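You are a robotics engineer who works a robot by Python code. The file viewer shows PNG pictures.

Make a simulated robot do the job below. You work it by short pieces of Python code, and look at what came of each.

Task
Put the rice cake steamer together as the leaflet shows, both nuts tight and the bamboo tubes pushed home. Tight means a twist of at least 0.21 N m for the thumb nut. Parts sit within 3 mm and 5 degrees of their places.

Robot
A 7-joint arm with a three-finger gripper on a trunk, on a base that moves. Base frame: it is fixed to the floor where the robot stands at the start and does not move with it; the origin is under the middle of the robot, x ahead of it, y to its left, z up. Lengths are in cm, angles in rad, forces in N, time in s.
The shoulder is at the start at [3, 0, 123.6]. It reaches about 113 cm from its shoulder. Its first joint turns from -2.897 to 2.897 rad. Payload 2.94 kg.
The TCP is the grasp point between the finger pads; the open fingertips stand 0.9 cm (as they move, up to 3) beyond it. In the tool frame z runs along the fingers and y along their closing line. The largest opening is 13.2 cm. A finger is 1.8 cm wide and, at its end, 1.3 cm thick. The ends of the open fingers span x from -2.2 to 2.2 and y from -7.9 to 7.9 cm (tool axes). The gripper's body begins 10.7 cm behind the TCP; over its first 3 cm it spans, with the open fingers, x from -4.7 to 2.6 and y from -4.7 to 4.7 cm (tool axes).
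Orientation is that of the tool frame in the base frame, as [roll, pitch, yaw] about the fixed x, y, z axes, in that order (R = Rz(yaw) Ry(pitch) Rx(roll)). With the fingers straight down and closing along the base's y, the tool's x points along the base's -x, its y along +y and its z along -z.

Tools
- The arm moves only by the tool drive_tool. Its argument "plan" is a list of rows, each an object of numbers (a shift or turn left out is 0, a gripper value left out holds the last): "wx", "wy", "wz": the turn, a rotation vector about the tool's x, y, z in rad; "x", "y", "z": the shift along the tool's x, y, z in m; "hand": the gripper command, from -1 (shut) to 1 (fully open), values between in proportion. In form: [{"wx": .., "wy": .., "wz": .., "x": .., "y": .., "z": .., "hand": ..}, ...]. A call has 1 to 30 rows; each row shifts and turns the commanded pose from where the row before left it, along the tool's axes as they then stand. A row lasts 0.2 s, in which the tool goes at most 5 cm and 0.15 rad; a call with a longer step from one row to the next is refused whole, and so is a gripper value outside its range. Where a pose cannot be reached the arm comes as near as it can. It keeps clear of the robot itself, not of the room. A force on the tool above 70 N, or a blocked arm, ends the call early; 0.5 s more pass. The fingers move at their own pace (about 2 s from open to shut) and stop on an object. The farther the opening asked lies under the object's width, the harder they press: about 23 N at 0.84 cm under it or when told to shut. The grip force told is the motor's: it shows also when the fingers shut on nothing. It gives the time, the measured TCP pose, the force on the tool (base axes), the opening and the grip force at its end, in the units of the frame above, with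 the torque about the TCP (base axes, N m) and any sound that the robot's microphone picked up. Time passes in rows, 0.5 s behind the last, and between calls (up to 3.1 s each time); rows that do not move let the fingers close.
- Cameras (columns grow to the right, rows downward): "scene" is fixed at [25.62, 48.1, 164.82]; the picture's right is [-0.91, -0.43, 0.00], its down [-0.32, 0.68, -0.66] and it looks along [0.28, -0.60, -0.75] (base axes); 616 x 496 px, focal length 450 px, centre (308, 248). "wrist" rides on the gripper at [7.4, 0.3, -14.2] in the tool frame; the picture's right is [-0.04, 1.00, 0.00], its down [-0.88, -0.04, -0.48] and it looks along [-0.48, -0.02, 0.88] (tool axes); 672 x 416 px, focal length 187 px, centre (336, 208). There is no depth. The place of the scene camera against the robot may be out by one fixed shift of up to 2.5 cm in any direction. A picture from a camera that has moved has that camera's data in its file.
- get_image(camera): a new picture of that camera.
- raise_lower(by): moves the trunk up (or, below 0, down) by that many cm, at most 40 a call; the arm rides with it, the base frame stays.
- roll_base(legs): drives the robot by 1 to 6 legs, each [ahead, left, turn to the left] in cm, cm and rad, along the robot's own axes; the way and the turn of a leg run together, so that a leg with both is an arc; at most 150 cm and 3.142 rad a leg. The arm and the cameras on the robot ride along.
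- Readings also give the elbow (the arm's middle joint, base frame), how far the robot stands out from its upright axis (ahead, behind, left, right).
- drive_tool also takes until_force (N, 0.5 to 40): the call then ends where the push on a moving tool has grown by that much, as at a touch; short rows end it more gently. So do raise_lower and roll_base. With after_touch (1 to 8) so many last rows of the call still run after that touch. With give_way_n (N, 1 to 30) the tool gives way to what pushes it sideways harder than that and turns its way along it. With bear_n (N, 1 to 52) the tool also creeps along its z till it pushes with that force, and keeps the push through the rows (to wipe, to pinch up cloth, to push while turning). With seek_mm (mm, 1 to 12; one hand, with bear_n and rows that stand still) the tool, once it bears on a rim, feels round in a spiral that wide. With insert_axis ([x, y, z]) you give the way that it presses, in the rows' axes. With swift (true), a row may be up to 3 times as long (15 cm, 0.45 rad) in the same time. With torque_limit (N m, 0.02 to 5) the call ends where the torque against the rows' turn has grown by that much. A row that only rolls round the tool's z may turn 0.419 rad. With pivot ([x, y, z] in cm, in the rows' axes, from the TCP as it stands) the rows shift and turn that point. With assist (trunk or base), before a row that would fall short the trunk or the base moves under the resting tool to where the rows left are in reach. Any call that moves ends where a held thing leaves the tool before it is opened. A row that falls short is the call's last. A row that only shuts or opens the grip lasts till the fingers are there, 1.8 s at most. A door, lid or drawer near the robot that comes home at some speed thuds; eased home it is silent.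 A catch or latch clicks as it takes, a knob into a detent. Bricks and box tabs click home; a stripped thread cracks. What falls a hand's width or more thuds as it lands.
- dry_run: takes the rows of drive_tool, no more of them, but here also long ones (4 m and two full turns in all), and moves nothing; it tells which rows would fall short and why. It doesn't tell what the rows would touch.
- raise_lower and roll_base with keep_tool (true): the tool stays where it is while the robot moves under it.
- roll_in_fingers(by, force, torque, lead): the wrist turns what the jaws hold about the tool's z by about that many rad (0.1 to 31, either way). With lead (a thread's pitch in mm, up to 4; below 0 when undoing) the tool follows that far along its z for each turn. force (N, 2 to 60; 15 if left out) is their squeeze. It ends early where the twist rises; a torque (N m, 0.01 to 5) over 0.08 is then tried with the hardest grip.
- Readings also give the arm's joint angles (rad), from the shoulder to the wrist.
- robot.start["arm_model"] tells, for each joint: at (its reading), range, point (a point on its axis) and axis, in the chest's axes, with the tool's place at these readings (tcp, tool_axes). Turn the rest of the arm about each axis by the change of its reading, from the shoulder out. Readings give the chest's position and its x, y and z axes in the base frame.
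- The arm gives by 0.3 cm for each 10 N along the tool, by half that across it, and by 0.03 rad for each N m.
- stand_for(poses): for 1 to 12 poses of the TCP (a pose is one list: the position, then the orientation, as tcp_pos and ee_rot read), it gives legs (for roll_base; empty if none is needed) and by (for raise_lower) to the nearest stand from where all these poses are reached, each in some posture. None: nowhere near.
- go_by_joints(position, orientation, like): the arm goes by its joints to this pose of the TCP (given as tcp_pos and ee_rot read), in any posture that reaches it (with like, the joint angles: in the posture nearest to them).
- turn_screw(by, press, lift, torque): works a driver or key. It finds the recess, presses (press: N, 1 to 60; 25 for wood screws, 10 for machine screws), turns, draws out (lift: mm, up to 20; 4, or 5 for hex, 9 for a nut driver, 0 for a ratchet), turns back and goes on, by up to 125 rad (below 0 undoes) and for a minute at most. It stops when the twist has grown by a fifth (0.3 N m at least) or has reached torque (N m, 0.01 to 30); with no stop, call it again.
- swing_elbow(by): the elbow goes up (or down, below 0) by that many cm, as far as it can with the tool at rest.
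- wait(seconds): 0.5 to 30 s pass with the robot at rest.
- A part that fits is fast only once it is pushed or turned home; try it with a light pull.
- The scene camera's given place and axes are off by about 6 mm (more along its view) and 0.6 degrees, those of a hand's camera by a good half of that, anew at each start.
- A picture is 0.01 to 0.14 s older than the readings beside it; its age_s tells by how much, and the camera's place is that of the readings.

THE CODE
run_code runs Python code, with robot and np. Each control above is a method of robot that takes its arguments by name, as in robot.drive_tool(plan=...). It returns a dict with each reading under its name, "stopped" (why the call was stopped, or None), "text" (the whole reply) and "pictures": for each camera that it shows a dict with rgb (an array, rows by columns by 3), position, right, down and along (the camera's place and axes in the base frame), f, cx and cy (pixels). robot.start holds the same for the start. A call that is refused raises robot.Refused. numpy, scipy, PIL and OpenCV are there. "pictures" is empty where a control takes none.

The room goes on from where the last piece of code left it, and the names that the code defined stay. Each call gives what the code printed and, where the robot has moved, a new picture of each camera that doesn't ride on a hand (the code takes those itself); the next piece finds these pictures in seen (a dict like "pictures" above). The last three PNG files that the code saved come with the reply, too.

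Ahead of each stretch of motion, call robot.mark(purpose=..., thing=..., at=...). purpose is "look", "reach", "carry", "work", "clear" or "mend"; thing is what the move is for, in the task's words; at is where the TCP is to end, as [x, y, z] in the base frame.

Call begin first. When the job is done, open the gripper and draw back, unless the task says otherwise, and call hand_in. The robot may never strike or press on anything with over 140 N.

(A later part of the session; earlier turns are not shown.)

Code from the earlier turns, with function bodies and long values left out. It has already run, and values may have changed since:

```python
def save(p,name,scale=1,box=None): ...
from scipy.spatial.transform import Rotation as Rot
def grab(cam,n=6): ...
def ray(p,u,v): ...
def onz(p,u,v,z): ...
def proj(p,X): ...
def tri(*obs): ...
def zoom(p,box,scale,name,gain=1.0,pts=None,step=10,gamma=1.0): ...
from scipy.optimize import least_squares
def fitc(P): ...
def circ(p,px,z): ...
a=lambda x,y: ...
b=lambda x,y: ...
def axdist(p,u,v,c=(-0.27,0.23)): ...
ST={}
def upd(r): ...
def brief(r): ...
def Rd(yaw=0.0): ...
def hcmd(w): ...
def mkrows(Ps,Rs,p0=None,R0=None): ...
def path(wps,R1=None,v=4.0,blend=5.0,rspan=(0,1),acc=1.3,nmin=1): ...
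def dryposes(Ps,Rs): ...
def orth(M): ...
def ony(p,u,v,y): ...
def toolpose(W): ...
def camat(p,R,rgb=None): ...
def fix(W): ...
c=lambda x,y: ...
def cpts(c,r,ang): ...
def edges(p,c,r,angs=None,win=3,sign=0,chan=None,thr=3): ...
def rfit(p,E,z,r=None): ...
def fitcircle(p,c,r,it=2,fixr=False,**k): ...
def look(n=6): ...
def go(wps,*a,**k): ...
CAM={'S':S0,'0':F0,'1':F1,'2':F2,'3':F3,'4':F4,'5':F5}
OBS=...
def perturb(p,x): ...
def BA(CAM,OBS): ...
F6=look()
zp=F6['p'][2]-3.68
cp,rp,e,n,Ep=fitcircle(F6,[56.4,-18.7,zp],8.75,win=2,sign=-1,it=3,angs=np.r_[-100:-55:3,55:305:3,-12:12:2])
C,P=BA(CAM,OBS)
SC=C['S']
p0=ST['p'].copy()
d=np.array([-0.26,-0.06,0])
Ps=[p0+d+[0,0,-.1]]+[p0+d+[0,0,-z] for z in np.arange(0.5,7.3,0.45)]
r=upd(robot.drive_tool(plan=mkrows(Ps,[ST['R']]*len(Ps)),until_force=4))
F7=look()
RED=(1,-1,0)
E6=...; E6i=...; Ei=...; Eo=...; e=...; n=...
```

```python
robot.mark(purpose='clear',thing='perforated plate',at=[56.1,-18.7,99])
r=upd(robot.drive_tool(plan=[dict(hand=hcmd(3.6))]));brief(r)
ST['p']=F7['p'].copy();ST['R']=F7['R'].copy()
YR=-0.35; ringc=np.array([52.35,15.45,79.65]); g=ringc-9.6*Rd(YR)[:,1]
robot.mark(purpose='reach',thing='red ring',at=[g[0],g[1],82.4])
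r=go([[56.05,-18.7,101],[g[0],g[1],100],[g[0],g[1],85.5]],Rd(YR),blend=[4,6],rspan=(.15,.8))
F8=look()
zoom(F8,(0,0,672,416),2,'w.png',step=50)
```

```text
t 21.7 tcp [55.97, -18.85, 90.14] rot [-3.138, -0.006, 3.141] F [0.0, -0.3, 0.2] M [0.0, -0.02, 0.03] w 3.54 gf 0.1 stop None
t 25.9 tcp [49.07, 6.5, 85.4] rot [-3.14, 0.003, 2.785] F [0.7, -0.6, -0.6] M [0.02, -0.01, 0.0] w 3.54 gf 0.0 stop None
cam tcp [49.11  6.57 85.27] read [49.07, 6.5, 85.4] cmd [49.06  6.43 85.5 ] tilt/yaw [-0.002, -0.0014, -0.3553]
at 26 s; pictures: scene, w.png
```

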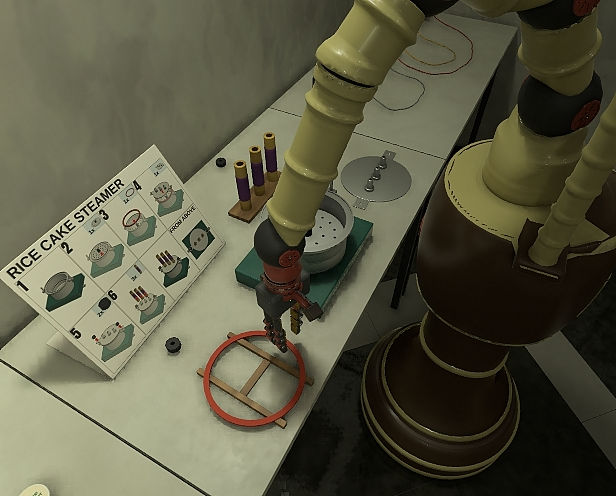

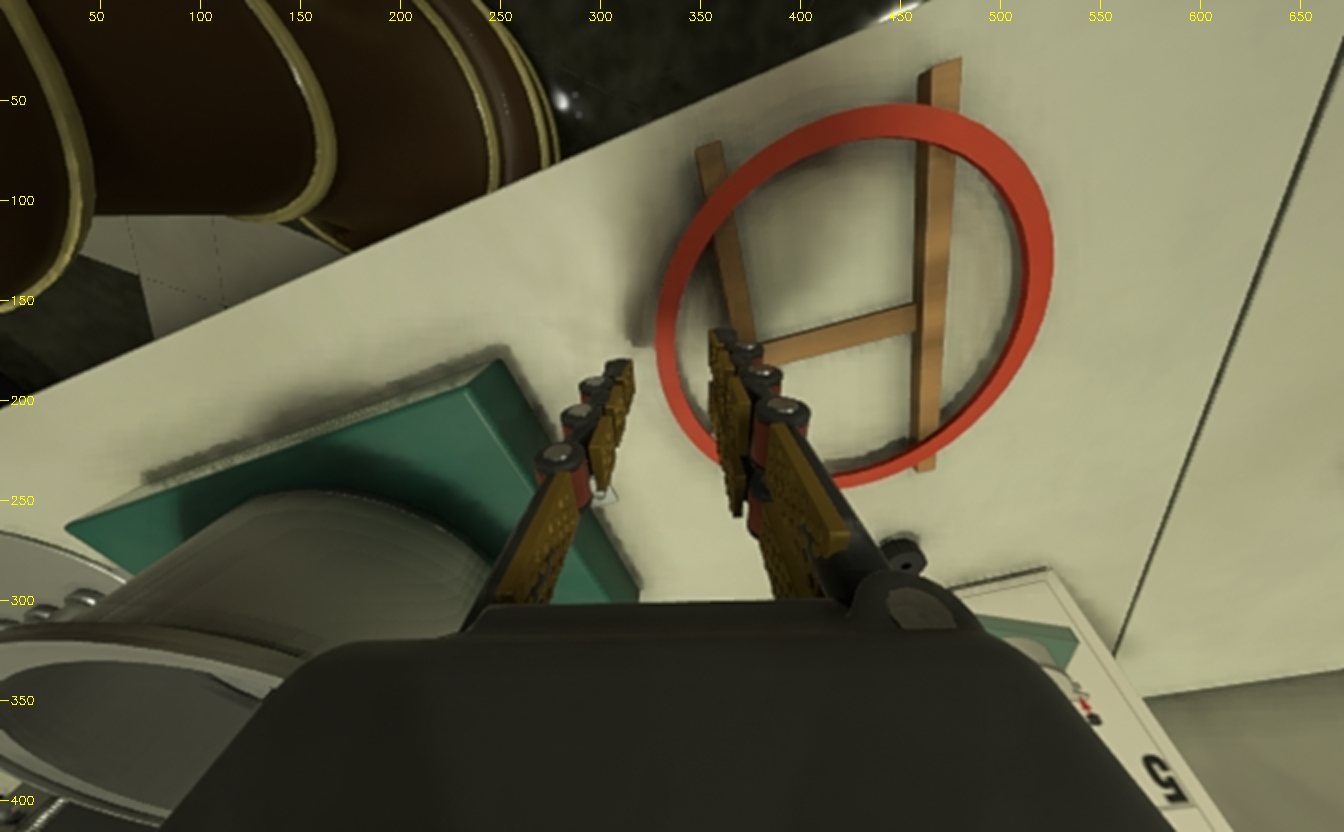

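```python
def ringedges(p,c,ri,ro,zt,th,win=3,skip=None):
    out=[]
    for which,r_,sg in (('o',ro,-1),('i',ri,1)):
        for ang in np.arange(0,360,4.):
            u=np.array([np.cos(np.radians(ang)),np.sin(np.radians(ang))])
            side=(p['position'][:2]-c[:2])@u-r_   # >0: camera is outside this wall
            low=(side>0) if which=='o' else (side<0)
            E=edges(p,[c[0],c[1],zt-th*low],r_,angs=[ang],win=win,sign=sg,chan=RED,thr=22)
            if len(E) and not (skip and skip(E[0])): out.append((which,low,*E[0]))
    return out
def ringres(p,ed,c,ri,ro,zt,th):
    res=[]
    for which,low,u,v in ed:
        X=onz(p,u,v,zt-th*low); res.append(np.linalg.norm(X[:2]-c[:2])-(ro if which=='o' else ri))
    return np.array(res)
views=[(F8,3),(F6,3),(SC,2)]
eds=[ringedges(p,ringc,9.15,10.3,79.9,.45,win=w) for p,w in views]
def f(x): return np.concatenate([ringres(p,ed,x[:2],*x[2:6]) for (p,w),ed in zip(views,eds)])
s=least_squares(f,[52.35,15.45,9.15,10.3,79.9,.45],loss='cauchy',f_scale=.04);print(s.x,np.median(abs(s.fun)))
for (p,w),ed in zip(views,eds):
  for zt in (79.6,79.9,80.2):
    s1=least_squares(lambda x:ringres(p,ed,x[:2],x[2],x[3],zt,x[4]),[52.35,15.45,9.15,10.3,.45],loss='cauchy',f_scale=.04);print(zt,s1.x,np.median(abs(s1.fun)).round(3))
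zoom(F8,(290,20,540,260),5,'w.png',pts=[e[2:] for e in eds[0]],gamma=.8)
```

```text
[52.33 15.47  9.2  10.27 79.81  0.32] 0.049862648070492455
79.6 [52.15 15.54  9.22 10.31  0.21] 0.011
79.9 [52.01 15.45  9.08 10.15  0.2 ] 0.011
80.2 [51.87 15.36  8.94  9.99  0.2 ] 0.011
79.6 [52.22 15.71  9.28 10.36  0.33] 0.029
79.9 [52.2  15.39  9.19 10.26  0.33] 0.029
80.2 [52.17 15.06  9.1  10.16  0.32] 0.029
79.6 [52.42 15.4   9.21 10.3   0.24] 0.018
79.9 [52.32 15.51  9.18 10.27  0.24] 0.018
80.2 [52.22 15.63  9.15 10.23  0.24] 0.018
at 26 s; pictures: w.png
```

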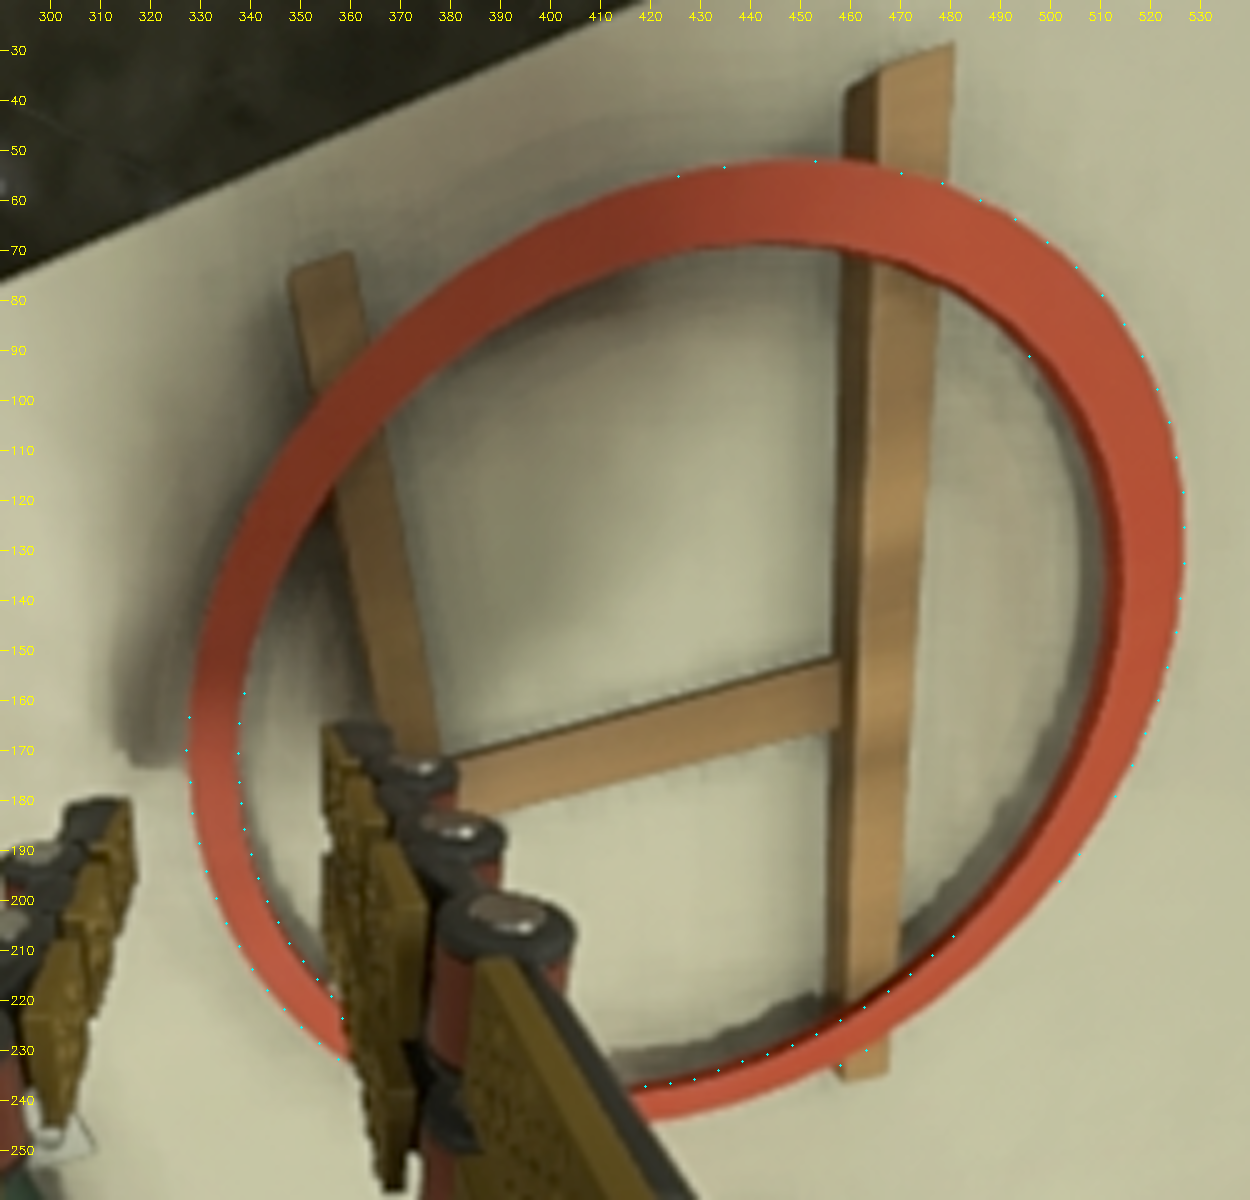

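```python
def ringedges(p,c,ri,ro,zt,th,win=2.5,skip=None,thr=12):
    out=[]
    for which,r_,sg in (('o',ro,1),('i',ri,-1)):
        for ang in np.arange(0,360,4.):
            u=np.array([np.cos(np.radians(ang)),np.sin(np.radians(ang))])
            side=(p['position'][:2]-c[:2])@u-r_
            low=(side>0) if which=='o' else (side<0)
            E=edges(p,[c[0],c[1],zt-th*low],r_,angs=[ang],win=win,sign=sg,chan=(0,.6,.4),thr=thr)
            if len(E) and not (skip and skip(E[0])): out.append((which,low,*E[0]))
    return out
ed=ringedges(F8,np.array([52.15,15.54]),9.22,10.31,79.6,.4)
for zt in (79.4,79.6,79.8):
    s1=least_squares(lambda x:ringres(F8,ed,x[:2],x[2],x[3],zt,x[4]),[52.35,15.45,9.15,10.3,.45],loss='cauchy',f_scale=.04);print(zt,s1.x,np.median(abs(s1.fun)).round(3))
ed2=ringedges(SC,np.array([52.4,15.42]),9.2,10.3,79.6,.4,win=2)
s2=least_squares(lambda x:ringres(SC,ed2,x[:2],x[2],x[3],79.6,x[4]),[52.35,15.45,9.15,10.3,.45],loss='cauchy',f_scale=.04);print(s2.x)
for px in [(348,74),(361,130),(368,163)]: print(F8['R'].T@(onz(F8,*px,79.2)-F8['p']))
print('ring in tool',F8['R'].T@(np.array([52.15,15.54,79.6])-F8['p']))
```

```text
79.4 [52.2  15.6   9.26 10.39  0.4 ] 0.011
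79.6 [52.11 15.54  9.16 10.29  0.39] 0.011
79.8 [52.01 15.48  9.07 10.18  0.39] 0.011
[52.39 15.44  9.18 10.32  0.5 ]
[9.5  1.52 6.05]
[4.83 2.77 6.06]
[1.46 3.6  6.06]
ring in tool [0.28 9.47 5.66]
at 26 s; pictures: none, as the robot has not moved
```

```python
ringc=np.array([52.12,15.54,79.58]); g=ringc-9.6*Rd(-0.355)[:,1]
r=go([[g[0],g[1],82.0]],Rd(-0.355),hand=hcmd(2.6),v=1.2,acc=.8)
F9=look()
ed=ringedges(F9,ringc,9.17,10.3,79.58,.4,win=4)
s1=least_squares(lambda x:ringres(F9,ed,x[:2],9.17,10.3,x[2],.4),ringc,loss='cauchy',f_scale=.04);print(s1.x,np.median(abs(s1.fun)).round(3),len(ed))
ct=F9['R'].T@(s1.x-F9['p']);print('tool',ct)
if np.median(abs(s1.fun))<.03 and len(ed)>100 and abs(ct[0])<.3 and abs(ct[1]-9.6)<.25 and abs(ct[2]-2.42)<.15:
    r=upd(robot.drive_tool(plan=[dict(hand=-1.0)]));brief(r)
    F9=look()
    ed=ringedges(F9,ringc,9.17,10.3,79.58,.4,win=4)
    s1=least_squares(lambda x:ringres(F9,ed,x[:2],9.17,10.3,x[2],.4),ringc,loss='cauchy',f_scale=.04);print(s1.x,np.median(abs(s1.fun)).round(3),F9['R'].T@(s1.x-F9['p']))
zoom(F9,(280,20,600,290),4,'w.png',pts=[e[2:] for e in ed],gamma=.8)
zoom(F9,(300,150,380,230),12,'a.png',gamma=.7)
```

```text
t 27.0 tcp [48.72, 6.26, 82.11] rot [-3.138, 0.001, 2.785] F [-0.2, 0.0, -0.4] M [-0.04, -0.01, -0.03] w 2.57 gf 0.1 stop None
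cam tcp [48.9   6.36 82.01] read [48.72, 6.26, 82.11] cmd [48.78  6.54 82.  ] tilt/yaw [-0.0045, -0.0022, -0.3553]
[52.17 15.44 79.51] 0.011 118
tool [0.1  9.66 2.46]
t 28.2 tcp [48.7, 6.26, 82.06] rot [-3.136, 0.001, 2.788] F [-0.3, 0.9, 0.1] M [-0.06, 0.0, -0.01] w 1.32 gf 22.6 stop None
cam tcp [48.89  6.35 81.96] read [48.7, 6.26, 82.06] cmd [48.78  6.54 82.  ] tilt/yaw [-0.0056, -0.0019, -0.355]
[52.11 15.44 79.51] 0.012 [0.14 9.65 2.4 ]
at 28 s; pictures: scene, w.png, a.png
```

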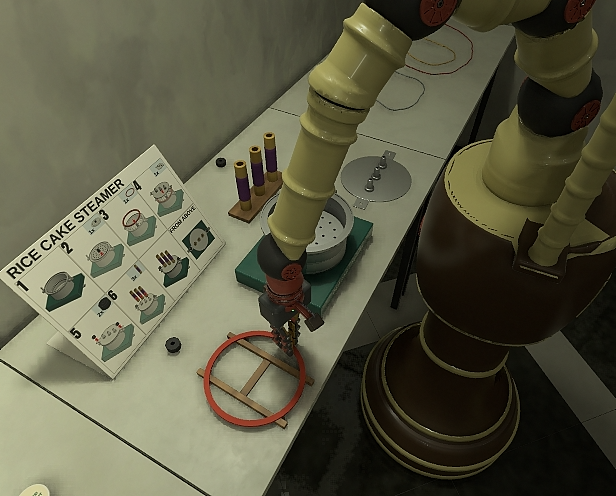

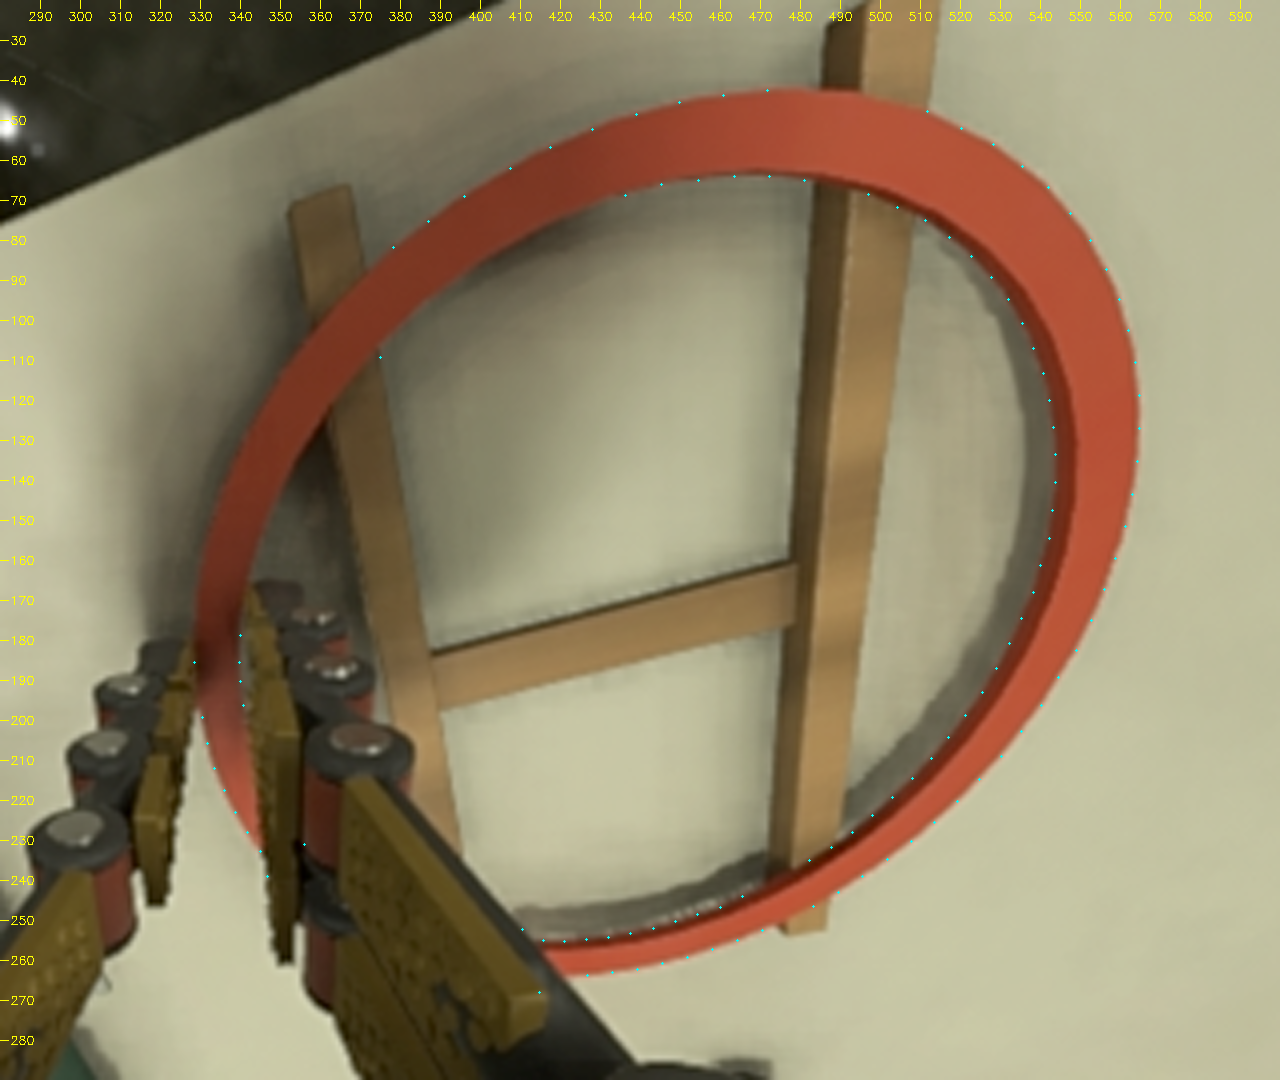

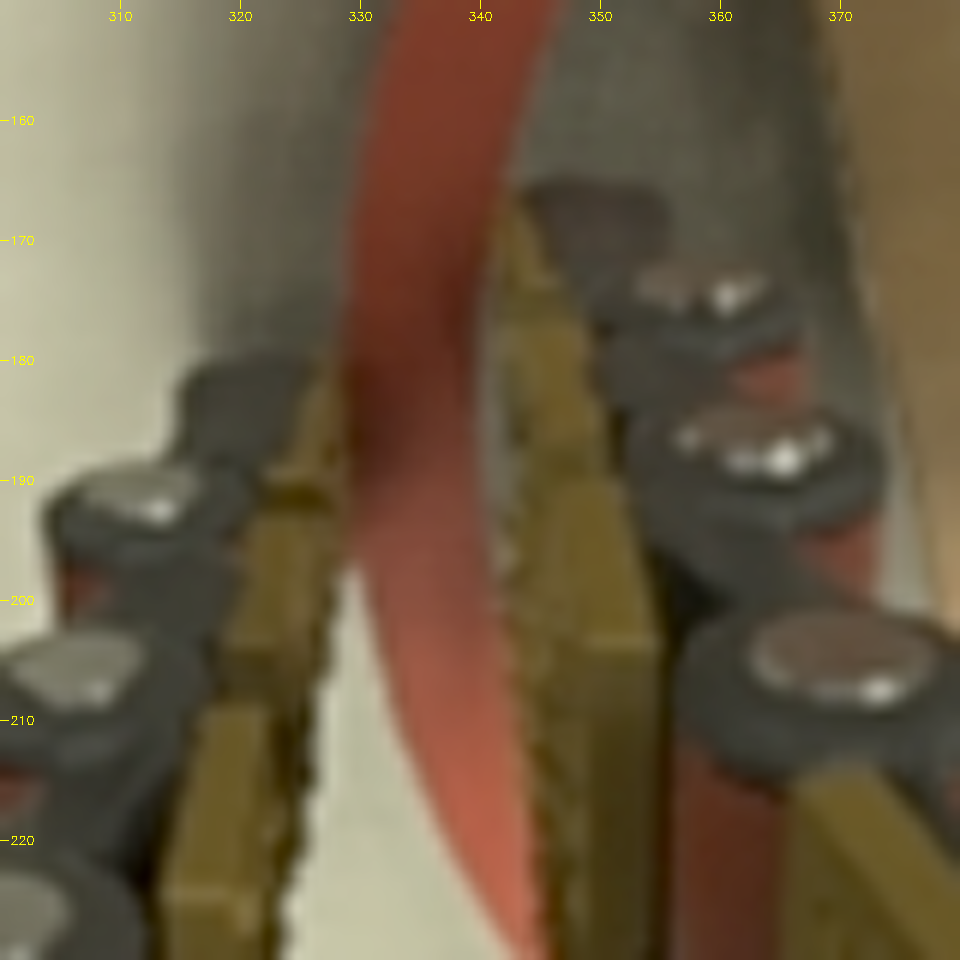

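```python
robot.mark(purpose='carry',thing='red ring',at=[52.9,-27.7,94.8])
r=go([ST['p']+[0,0,5.0]],ST['R'],v=1.5,acc=.7)
F10=look()
def camin(p,c,Q):
    "camera p expressed in a frame with origin c and axes Q"
    d=dict(p);d['position']=Q.T@(p['position']-c)
    for k in ('right','down','along'): d[k]=Q.T@p[k]
    return d
def fitring(F,ct,tilt=(0,0),win=4,it=3):
    x=np.r_[F['p']+F['R']@np.array(ct),tilt]
    for i in range(it):
        cam=lambda x:camin(F,x[:3],Rot.from_rotvec([x[3],x[4],0]).as_matrix())
        ed=ringedges(cam(x),np.zeros(3),9.17,10.3,0,.4,win=win if i==0 else 2.5)
        s=least_squares(lambda x:ringres(cam(x),ed,np.zeros(3),9.17,10.3,0,.4),x,loss='cauchy',f_scale=.04);x=s.x
    print('ring',x[:3],'tilt',x[3:].round(4).tolist(),'tool',F['R'].T@(x[:3]-F['p']),'err',np.median(abs(s.fun)).round(3),len(ed))
    return x,ed
fitring(F9,[.14,9.65,2.4])
x10,ed=fitring(F10,[.14,9.65,2.4],win=6)
zoom(F10,(280,20,600,290),4,'w.png',pts=[e[2:] for e in ed],gamma=.8)
```

```text
t 29.7 tcp [48.85, 6.4, 87.24] rot [-3.136, 0.001, 2.788] F [0.2, -0.2, 0.7] M [0.0, 0.0, 0.0] w 1.32 gf 23.0 stop None
cam tcp [49.03  6.61 87.15] read [48.85, 6.4, 87.24] cmd [48.89  6.35 86.96] tilt/yaw [-0.0042, 0.0001, -0.3559]
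ring [52.11 15.43 79.52] tilt [0.001, 0.0006] tool [0.14 9.64 2.4 ] err 0.012 114
ring [52.24 15.7  84.7 ] tilt [0.0019, -0.0002] tool [0.16 9.65 2.41] err 0.016 135
at 30 s; pictures: scene, w.png
```

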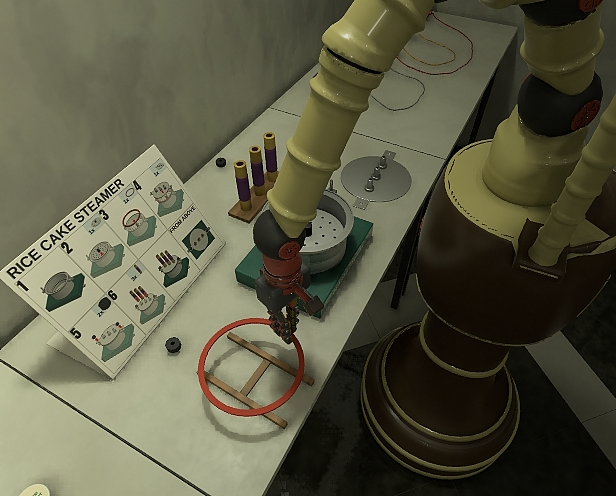

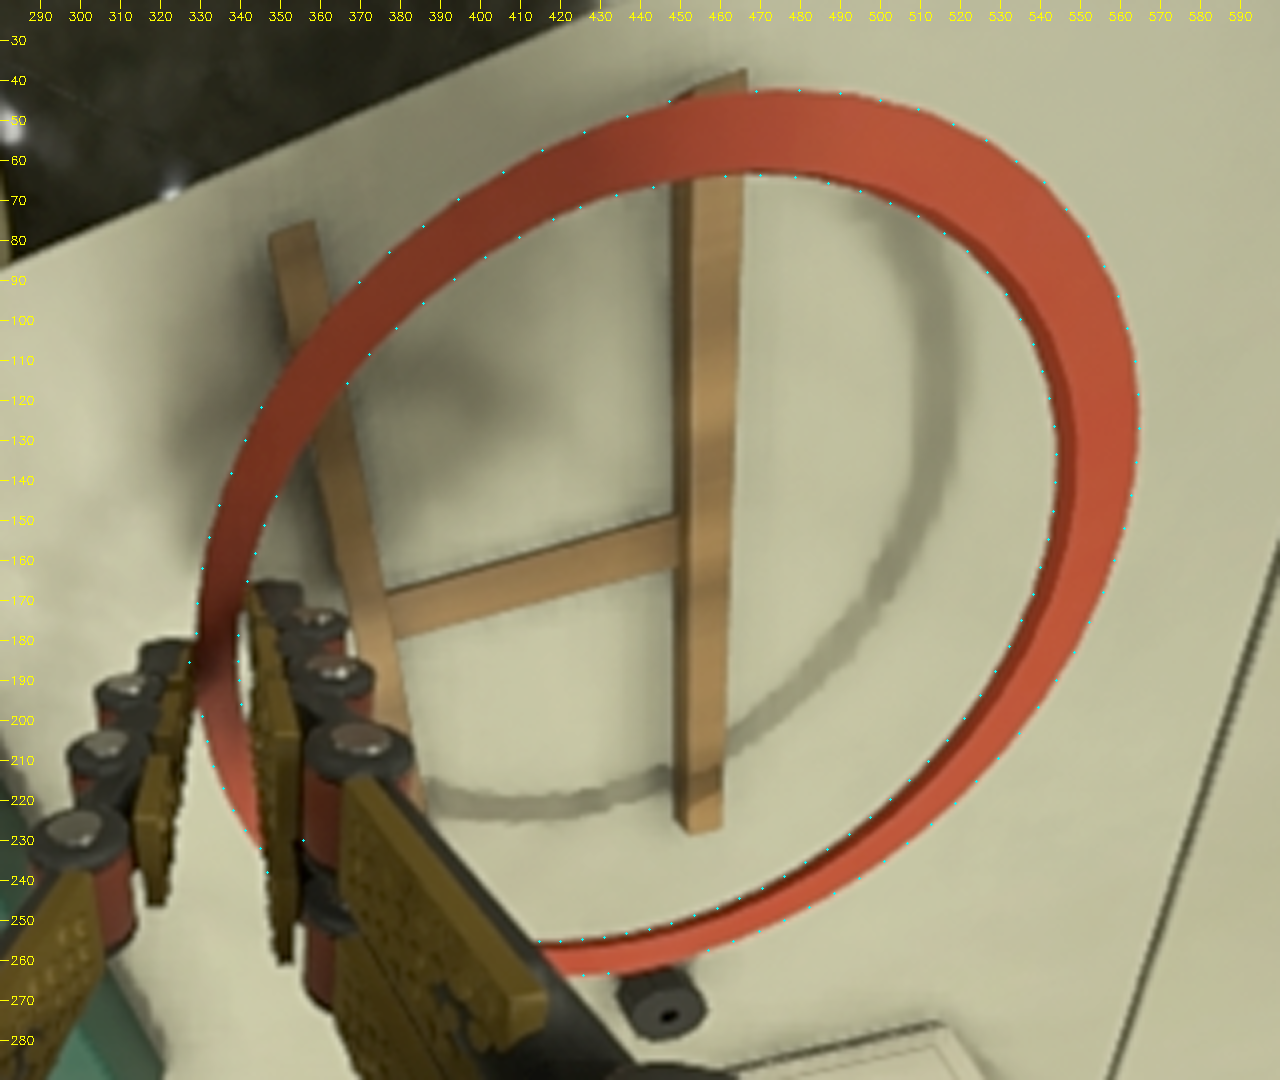

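```python
Rr=Rot.from_euler('z',-0.09).as_matrix()@ST['R']
potc=np.array([56.2,-18.72,91.95])
g=potc+[0,0,1.4]-Rr@np.array([.16,9.65,2.41]);print(g)
r=go([[49.2,5.5,100],[g[0],g[1],100],g],Rr,blend=[5,4])
F11=look()
x11,ed=fitring(F11,[.16,9.65,2.41])
zoom(F11,(280,20,600,290),4,'w.png',pts=[e[2:] for e in ed],gamma=.9)
```

```text
[ 52.19 -27.49  95.8 ]
t 33.1 tcp [51.93, -27.69, 95.58] rot [-3.139, 0.004, 2.703] F [-0.2, -0.2, -0.6] M [-0.06, 0.03, 0.02] w 1.32 gf 22.9 stop None
cam tcp [ 52.03 -27.65  95.58] read [51.93, -27.69, 95.58] cmd [ 52.19 -27.49  95.8 ] tilt/yaw [-0.0039, -0.0041, -0.4385]
ring [ 55.98 -18.86  93.12] tilt [0.0039, -0.0071] tool [0.17 9.64 2.43] err 0.017 130
at 33 s; pictures: scene, w.png
```

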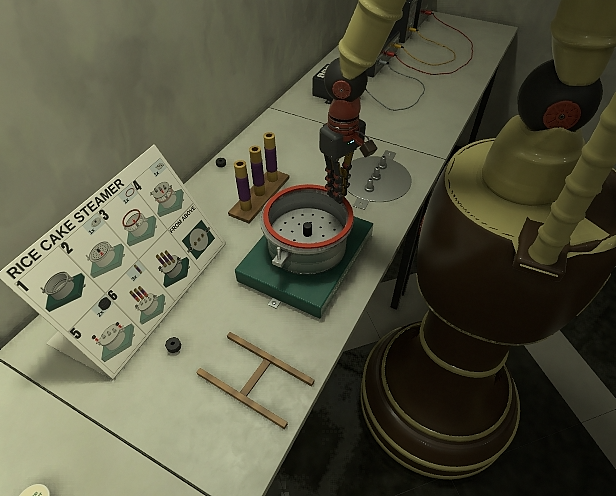

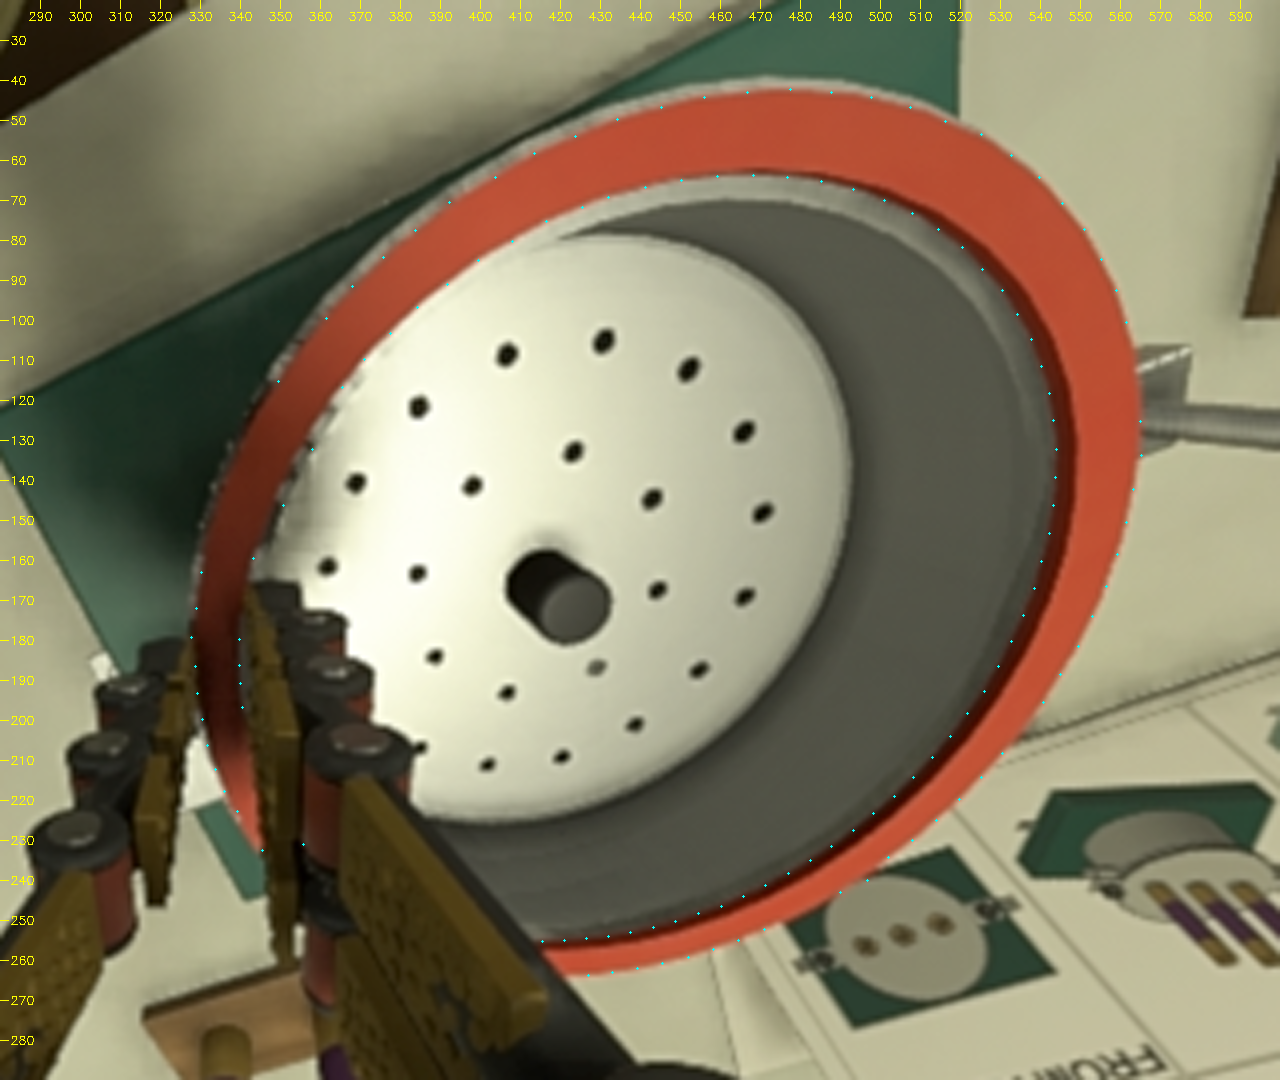

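```python
# pot model from F7
c7,ro7,e,n,E=fitcircle(F7,[56.2,-18.65,92.15],10.87,win=2,sign=-1,it=2,angs=np.r_[75:140:2,220:285:2]);print('outer',c7,ro7,e,n)
c7l,rl7,e,n,E=fitcircle(F7,[56.2,-18.65,86.35],9.03,win=2,sign=-1,it=2,angs=np.r_[-15:15:2,55:150:3,210:305:3]);print('ledge',c7l,rl7,e,n)
c=np.array([56.15,-18.75,92.0])
for it in range(2):
    Ei=edges(F11,c,9.03,angs=np.r_[-10:200:3],win=2.2,sign=1,thr=2)
    Eo=edges(F11,c+[0,0,.15],ro7,angs=np.r_[120:235:3],win=2,sign=-1,thr=8)
    El=edges(F11,c-[0,0,5.65],rl7,angs=np.r_[-30:150:3],win=2,sign=-1,thr=8)
    def f(x): return np.concatenate([[np.linalg.norm(onz(F11,u,v,x[2]+dz)[:2]-x[:2])-rr for u,v in E] for E,dz,rr in ((Ei,0,9.03),(Eo,.15,ro7),(El,-5.65,rl7))])
    s=least_squares(f,c,loss='cauchy',f_scale=.03);c=s.x;print(c,np.median(abs(s.fun)).round(3),len(Ei),len(Eo),len(El))
print('inner only',rfit(F11,Ei,92.0),rfit(F11,Ei,92.0,9.03),rfit(F11,El,86.35))
zoom(F11,(170,10,672,290),2.7,'w.png',pts=np.r_[Ei,Eo,El,proj(F11,[P['stud_far_top'],P['stud_near_top']])],gamma=.8,step=20)
```

```text
outer [ 56.23 -18.65  92.15] 10.89015770880148 0.009 25
ledge [ 56.16 -18.64  86.35] 9.13216472583883 0.014 78
[ 56.28 -18.58  91.93] 0.015 31 5 59
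[ 56.31 -18.56  91.9 ] 0.023 30 31 60
inner only (array([ 56.11, -18.52,  92.  ]), np.float64(8.866673246573717), 0.016, 30) (array([ 56.23, -18.64,  92.  ]), 9.03, 0.006, 30) (array([ 56.3 , -18.54,  86.35]), np.float64(9.0596435087665), 0.01, 60)
at 33 s; pictures: w.png
```

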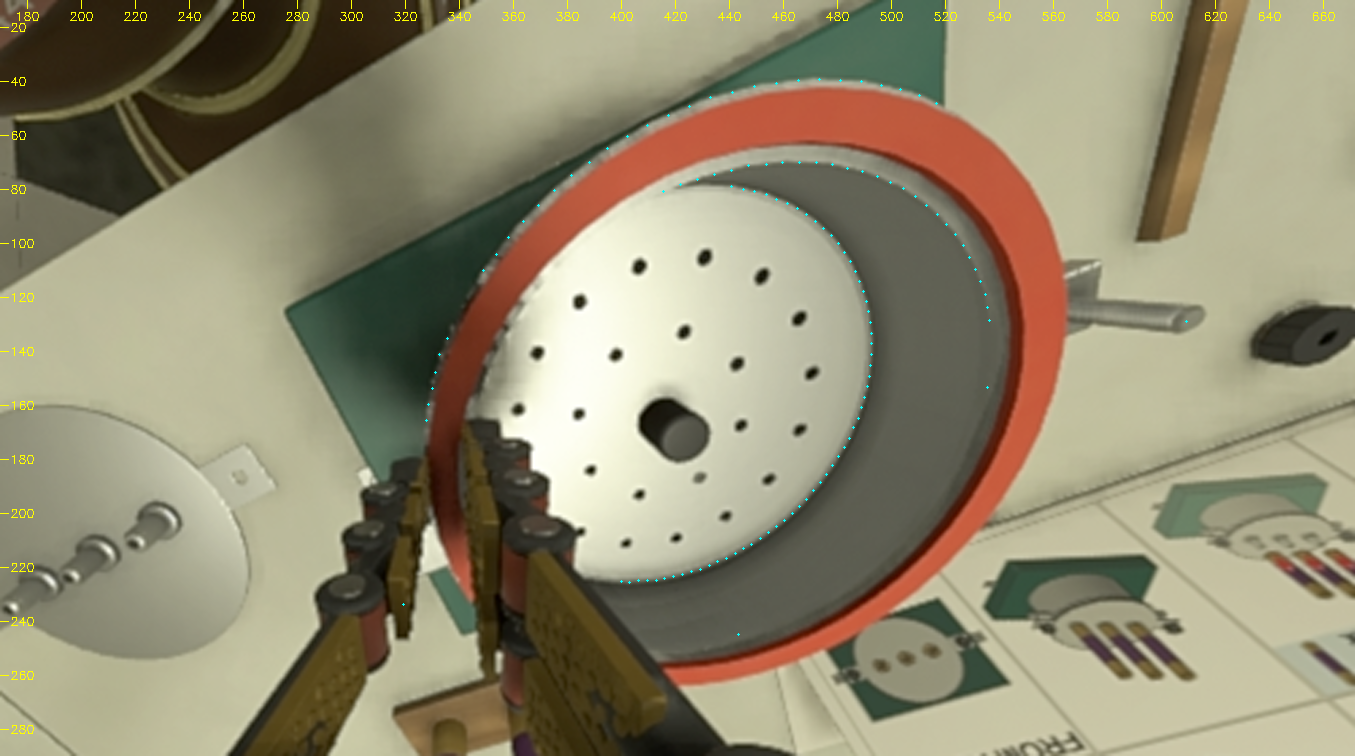

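```python
want=-0.010*np.array([.91,-.42,0]); Q=Rot.from_rotvec(want-np.r_[x11[3:],0]).as_matrix(); R1=Q@ST['R']
ct=np.array([.17,9.64,2.43]); g=np.array([56.27,-18.6,0])-R1@ct; g[2]=ST['p'][2]
Ps=[g]+[g-[0,0,z] for z in (0,.15,.3,.42,.54,.66,.78,.9,1.0)]
ST['cmd']=Ps[-1]
r=upd(robot.drive_tool(plan=mkrows(Ps,[R1]*len(Ps)),until_force=3));brief(r)
F12=look()
x12,ed=fitring(F12,ct)
def fitpot(F,c,ai=np.r_[-10:200:3],ao=np.r_[120:235:3],al=np.r_[-30:150:3]):
    for it in range(2):
        Ei=edges(F,c,9.03,angs=ai,win=2.2,sign=1,thr=3)
        Eo=edges(F,c+[0,0,.15],10.89,angs=ao,win=2,sign=-1,thr=8)
        El=edges(F,c-[0,0,5.65],9.1,angs=al,win=2,sign=-1,thr=8)
        def f(x): return np.concatenate([[np.linalg.norm(onz(F,u,v,x[2]+dz)[:2]-x[:2])-rr for u,v in E] for E,dz,rr in ((Ei,0,9.03),(Eo,.15,10.89),(El,-5.65,9.1))])
        s=least_squares(f,c,loss='cauchy',f_scale=.03);c=s.x
    print('pot',c,np.median(abs(s.fun)).round(3),len(Ei),len(Eo),len(El));return c
fitpot(F12,np.array([56.25,-18.6,91.95]))
zoom(F12,(280,20,600,290),4,'w.png',gamma=.9)
```

```text
t 35.3 tcp [52.23, -27.49, 95.15] rot [-3.124, -0.007, 2.696] F [0.4, -0.3, 0.0] M [0.03, -0.04, 0.02] w 1.32 gf 22.8 stop stopped in row 8: the force on the tool changed by as much as was asked; the commanded pose now lies on the row's line, as far along as the tool got
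cam tcp [ 52.48 -27.42  95.14] read [52.23, -27.49, 95.15] cmd [ 52.35 -27.36  94.58] tilt/yaw [-0.0137, 0.009, -0.4441]
ring [ 56.44 -18.72  92.61] tilt [0.0025, 0.0089] tool [0.15 9.6  2.39] err 0.024 133
pot [ 56.28 -18.6   92.  ] 0.022 54 33 60
at 35 s; pictures: scene, w.png
```

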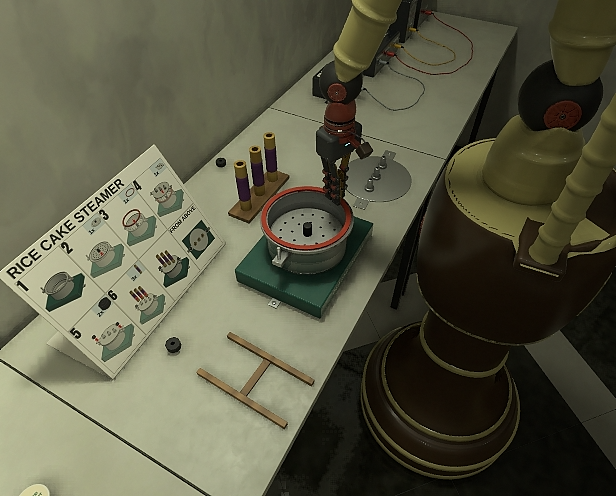

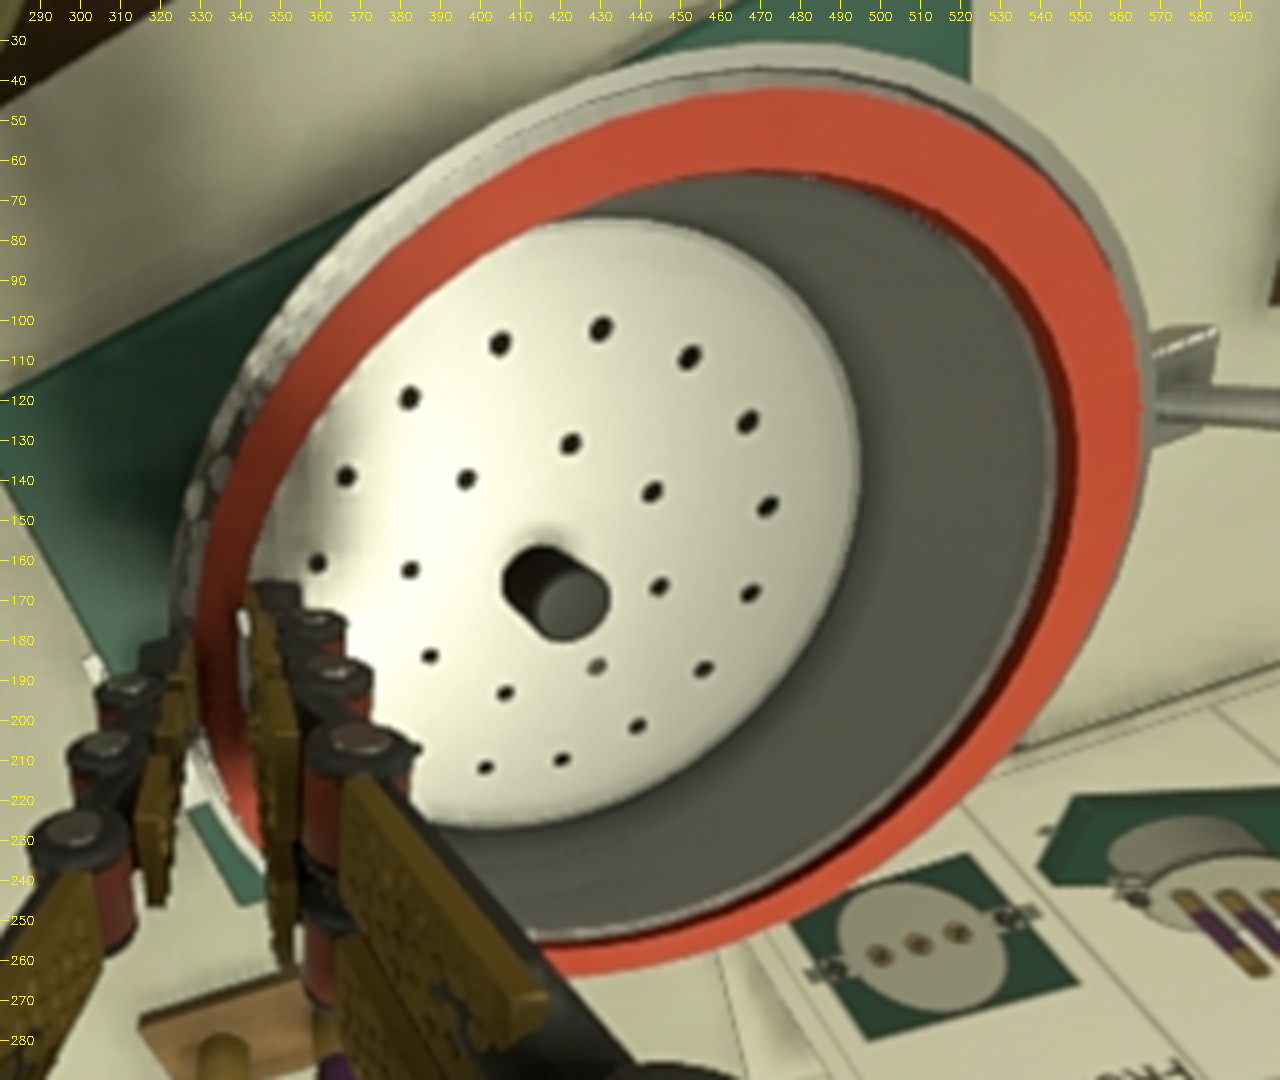

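```python
Ps=[ST['p']+[-.15,.11,0]]
r=upd(robot.drive_tool(plan=mkrows(Ps,[ST['R']])));brief(r);ST['cmd']=Ps[0]
F13=look()
x13,ed=fitring(F13,ct); c13=fitpot(F13,np.array([56.25,-18.6,91.95]))
off=x13[:2]-c13[:2];print(off)
if np.linalg.norm(off)<0.13:
    robot.mark(purpose='clear',thing='red ring',at=[52.3,-27.3,99])
    r=upd(robot.drive_tool(plan=[dict(hand=hcmd(2.4))]));brief(r)
    F13=look(); x13,ed=fitring(F13,ct+[0,0,.2]); c13=fitpot(F13,np.array([56.25,-18.6,91.95]))
zoom(F13,(280,20,600,290),4,'w.png',gamma=.9)
```

```text
t 35.9 tcp [52.2, -27.31, 95.16] rot [-3.126, -0.004, 2.693] F [1.0, -0.7, 1.4] M [-0.02, -0.03, -0.02] w 1.32 gf 23.4 stop None
cam tcp [ 52.43 -27.33  95.1 ] read [52.2, -27.31, 95.16] cmd [ 52.33 -27.31  95.14] tilt/yaw [-0.0151, 0.0073, -0.4463]
ring [ 56.4  -18.6   92.55] tilt [-0.0042, 0.0035] tool [0.18 9.63 2.39] err 0.025 131
pot [ 56.33 -18.59  91.95] 0.018 62 33 60
[ 0.07 -0.01]
t 36.6 tcp [52.16, -27.34, 95.13] rot [-3.125, -0.006, 2.695] F [1.5, 0.7, 1.6] M [0.0, -0.05, 0.0] w 2.38 gf 0.0 stop None
cam tcp [ 52.39 -27.37  95.14] read [52.16, -27.34, 95.13] cmd [ 52.33 -27.31  95.14] tilt/yaw [-0.0162, 0.0074, -0.4459]
ring [ 56.37 -18.59  92.45] tilt [0.0026, -0.0103] tool [0.18 9.68 2.53] err 0.023 142
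pot [ 56.37 -18.68  91.97] 0.02 63 31 60
at 37 s; pictures: scene, w.png
```

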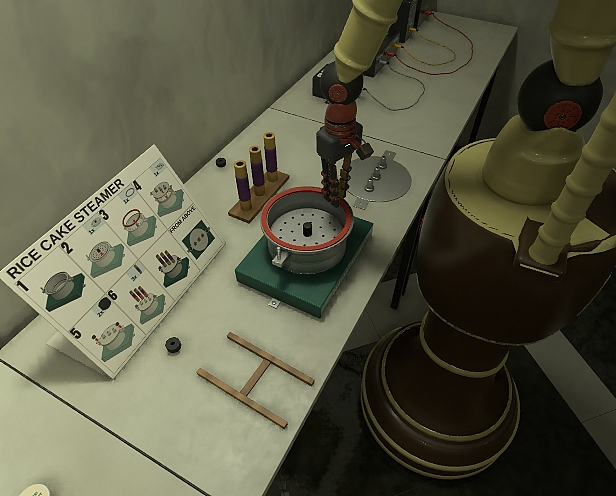

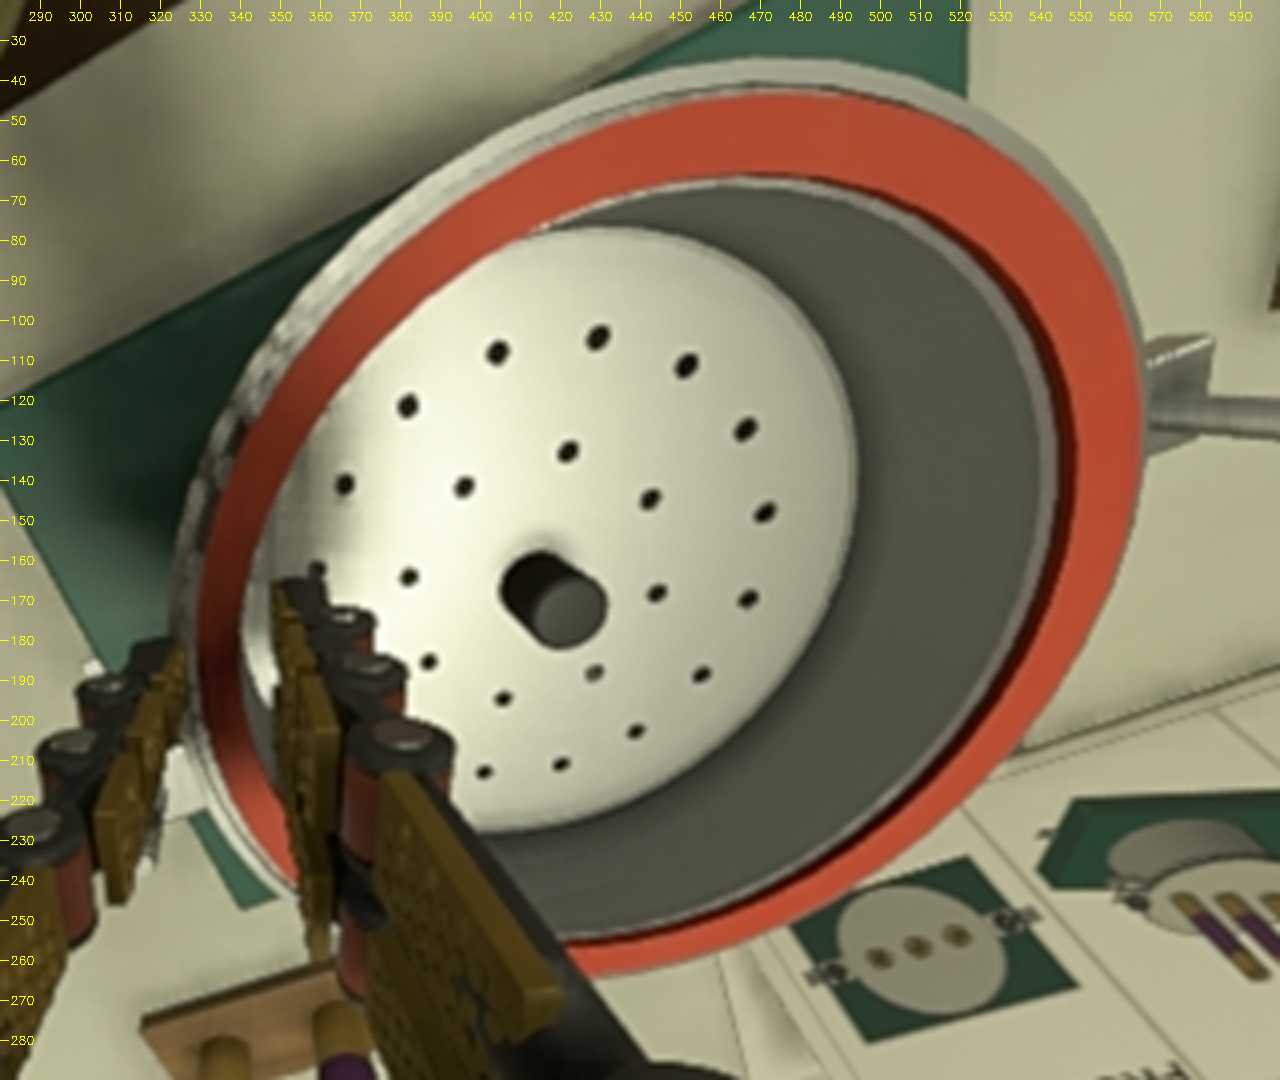

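```python
robot.mark(purpose='reach',thing='lid',at=[50.66,-55.4,82.2])
r=go([[52.35,-27.5,100],[50.66,-55.4,99],[50.66,-55.4,86.5]],Rd(0),hand=hcmd(3.0),hand_at=.3,blend=[3,7],rspan=(.15,.8))
F14=look()
zoom(F14,(170,50,510,300),4,'w.png',gamma=.9)
S14=grab('scene');zoom(S14,(245,165,375,275),9,'a.png')
```

```text
t 40.5 tcp [50.44, -55.43, 86.28] rot [-3.14, 0.0, -3.141] F [-0.2, 0.3, 0.1] M [-0.05, 0.02, 0.0] w 3.02 gf 0.0 stop None
cam tcp [ 50.58 -55.4   86.31] read [50.44, -55.43, 86.28] cmd [ 50.66 -55.4   86.5 ] tilt/yaw [-0.0011, 0.0002, -0.0011]
at 41 s; pictures: scene, w.png, a.png
```

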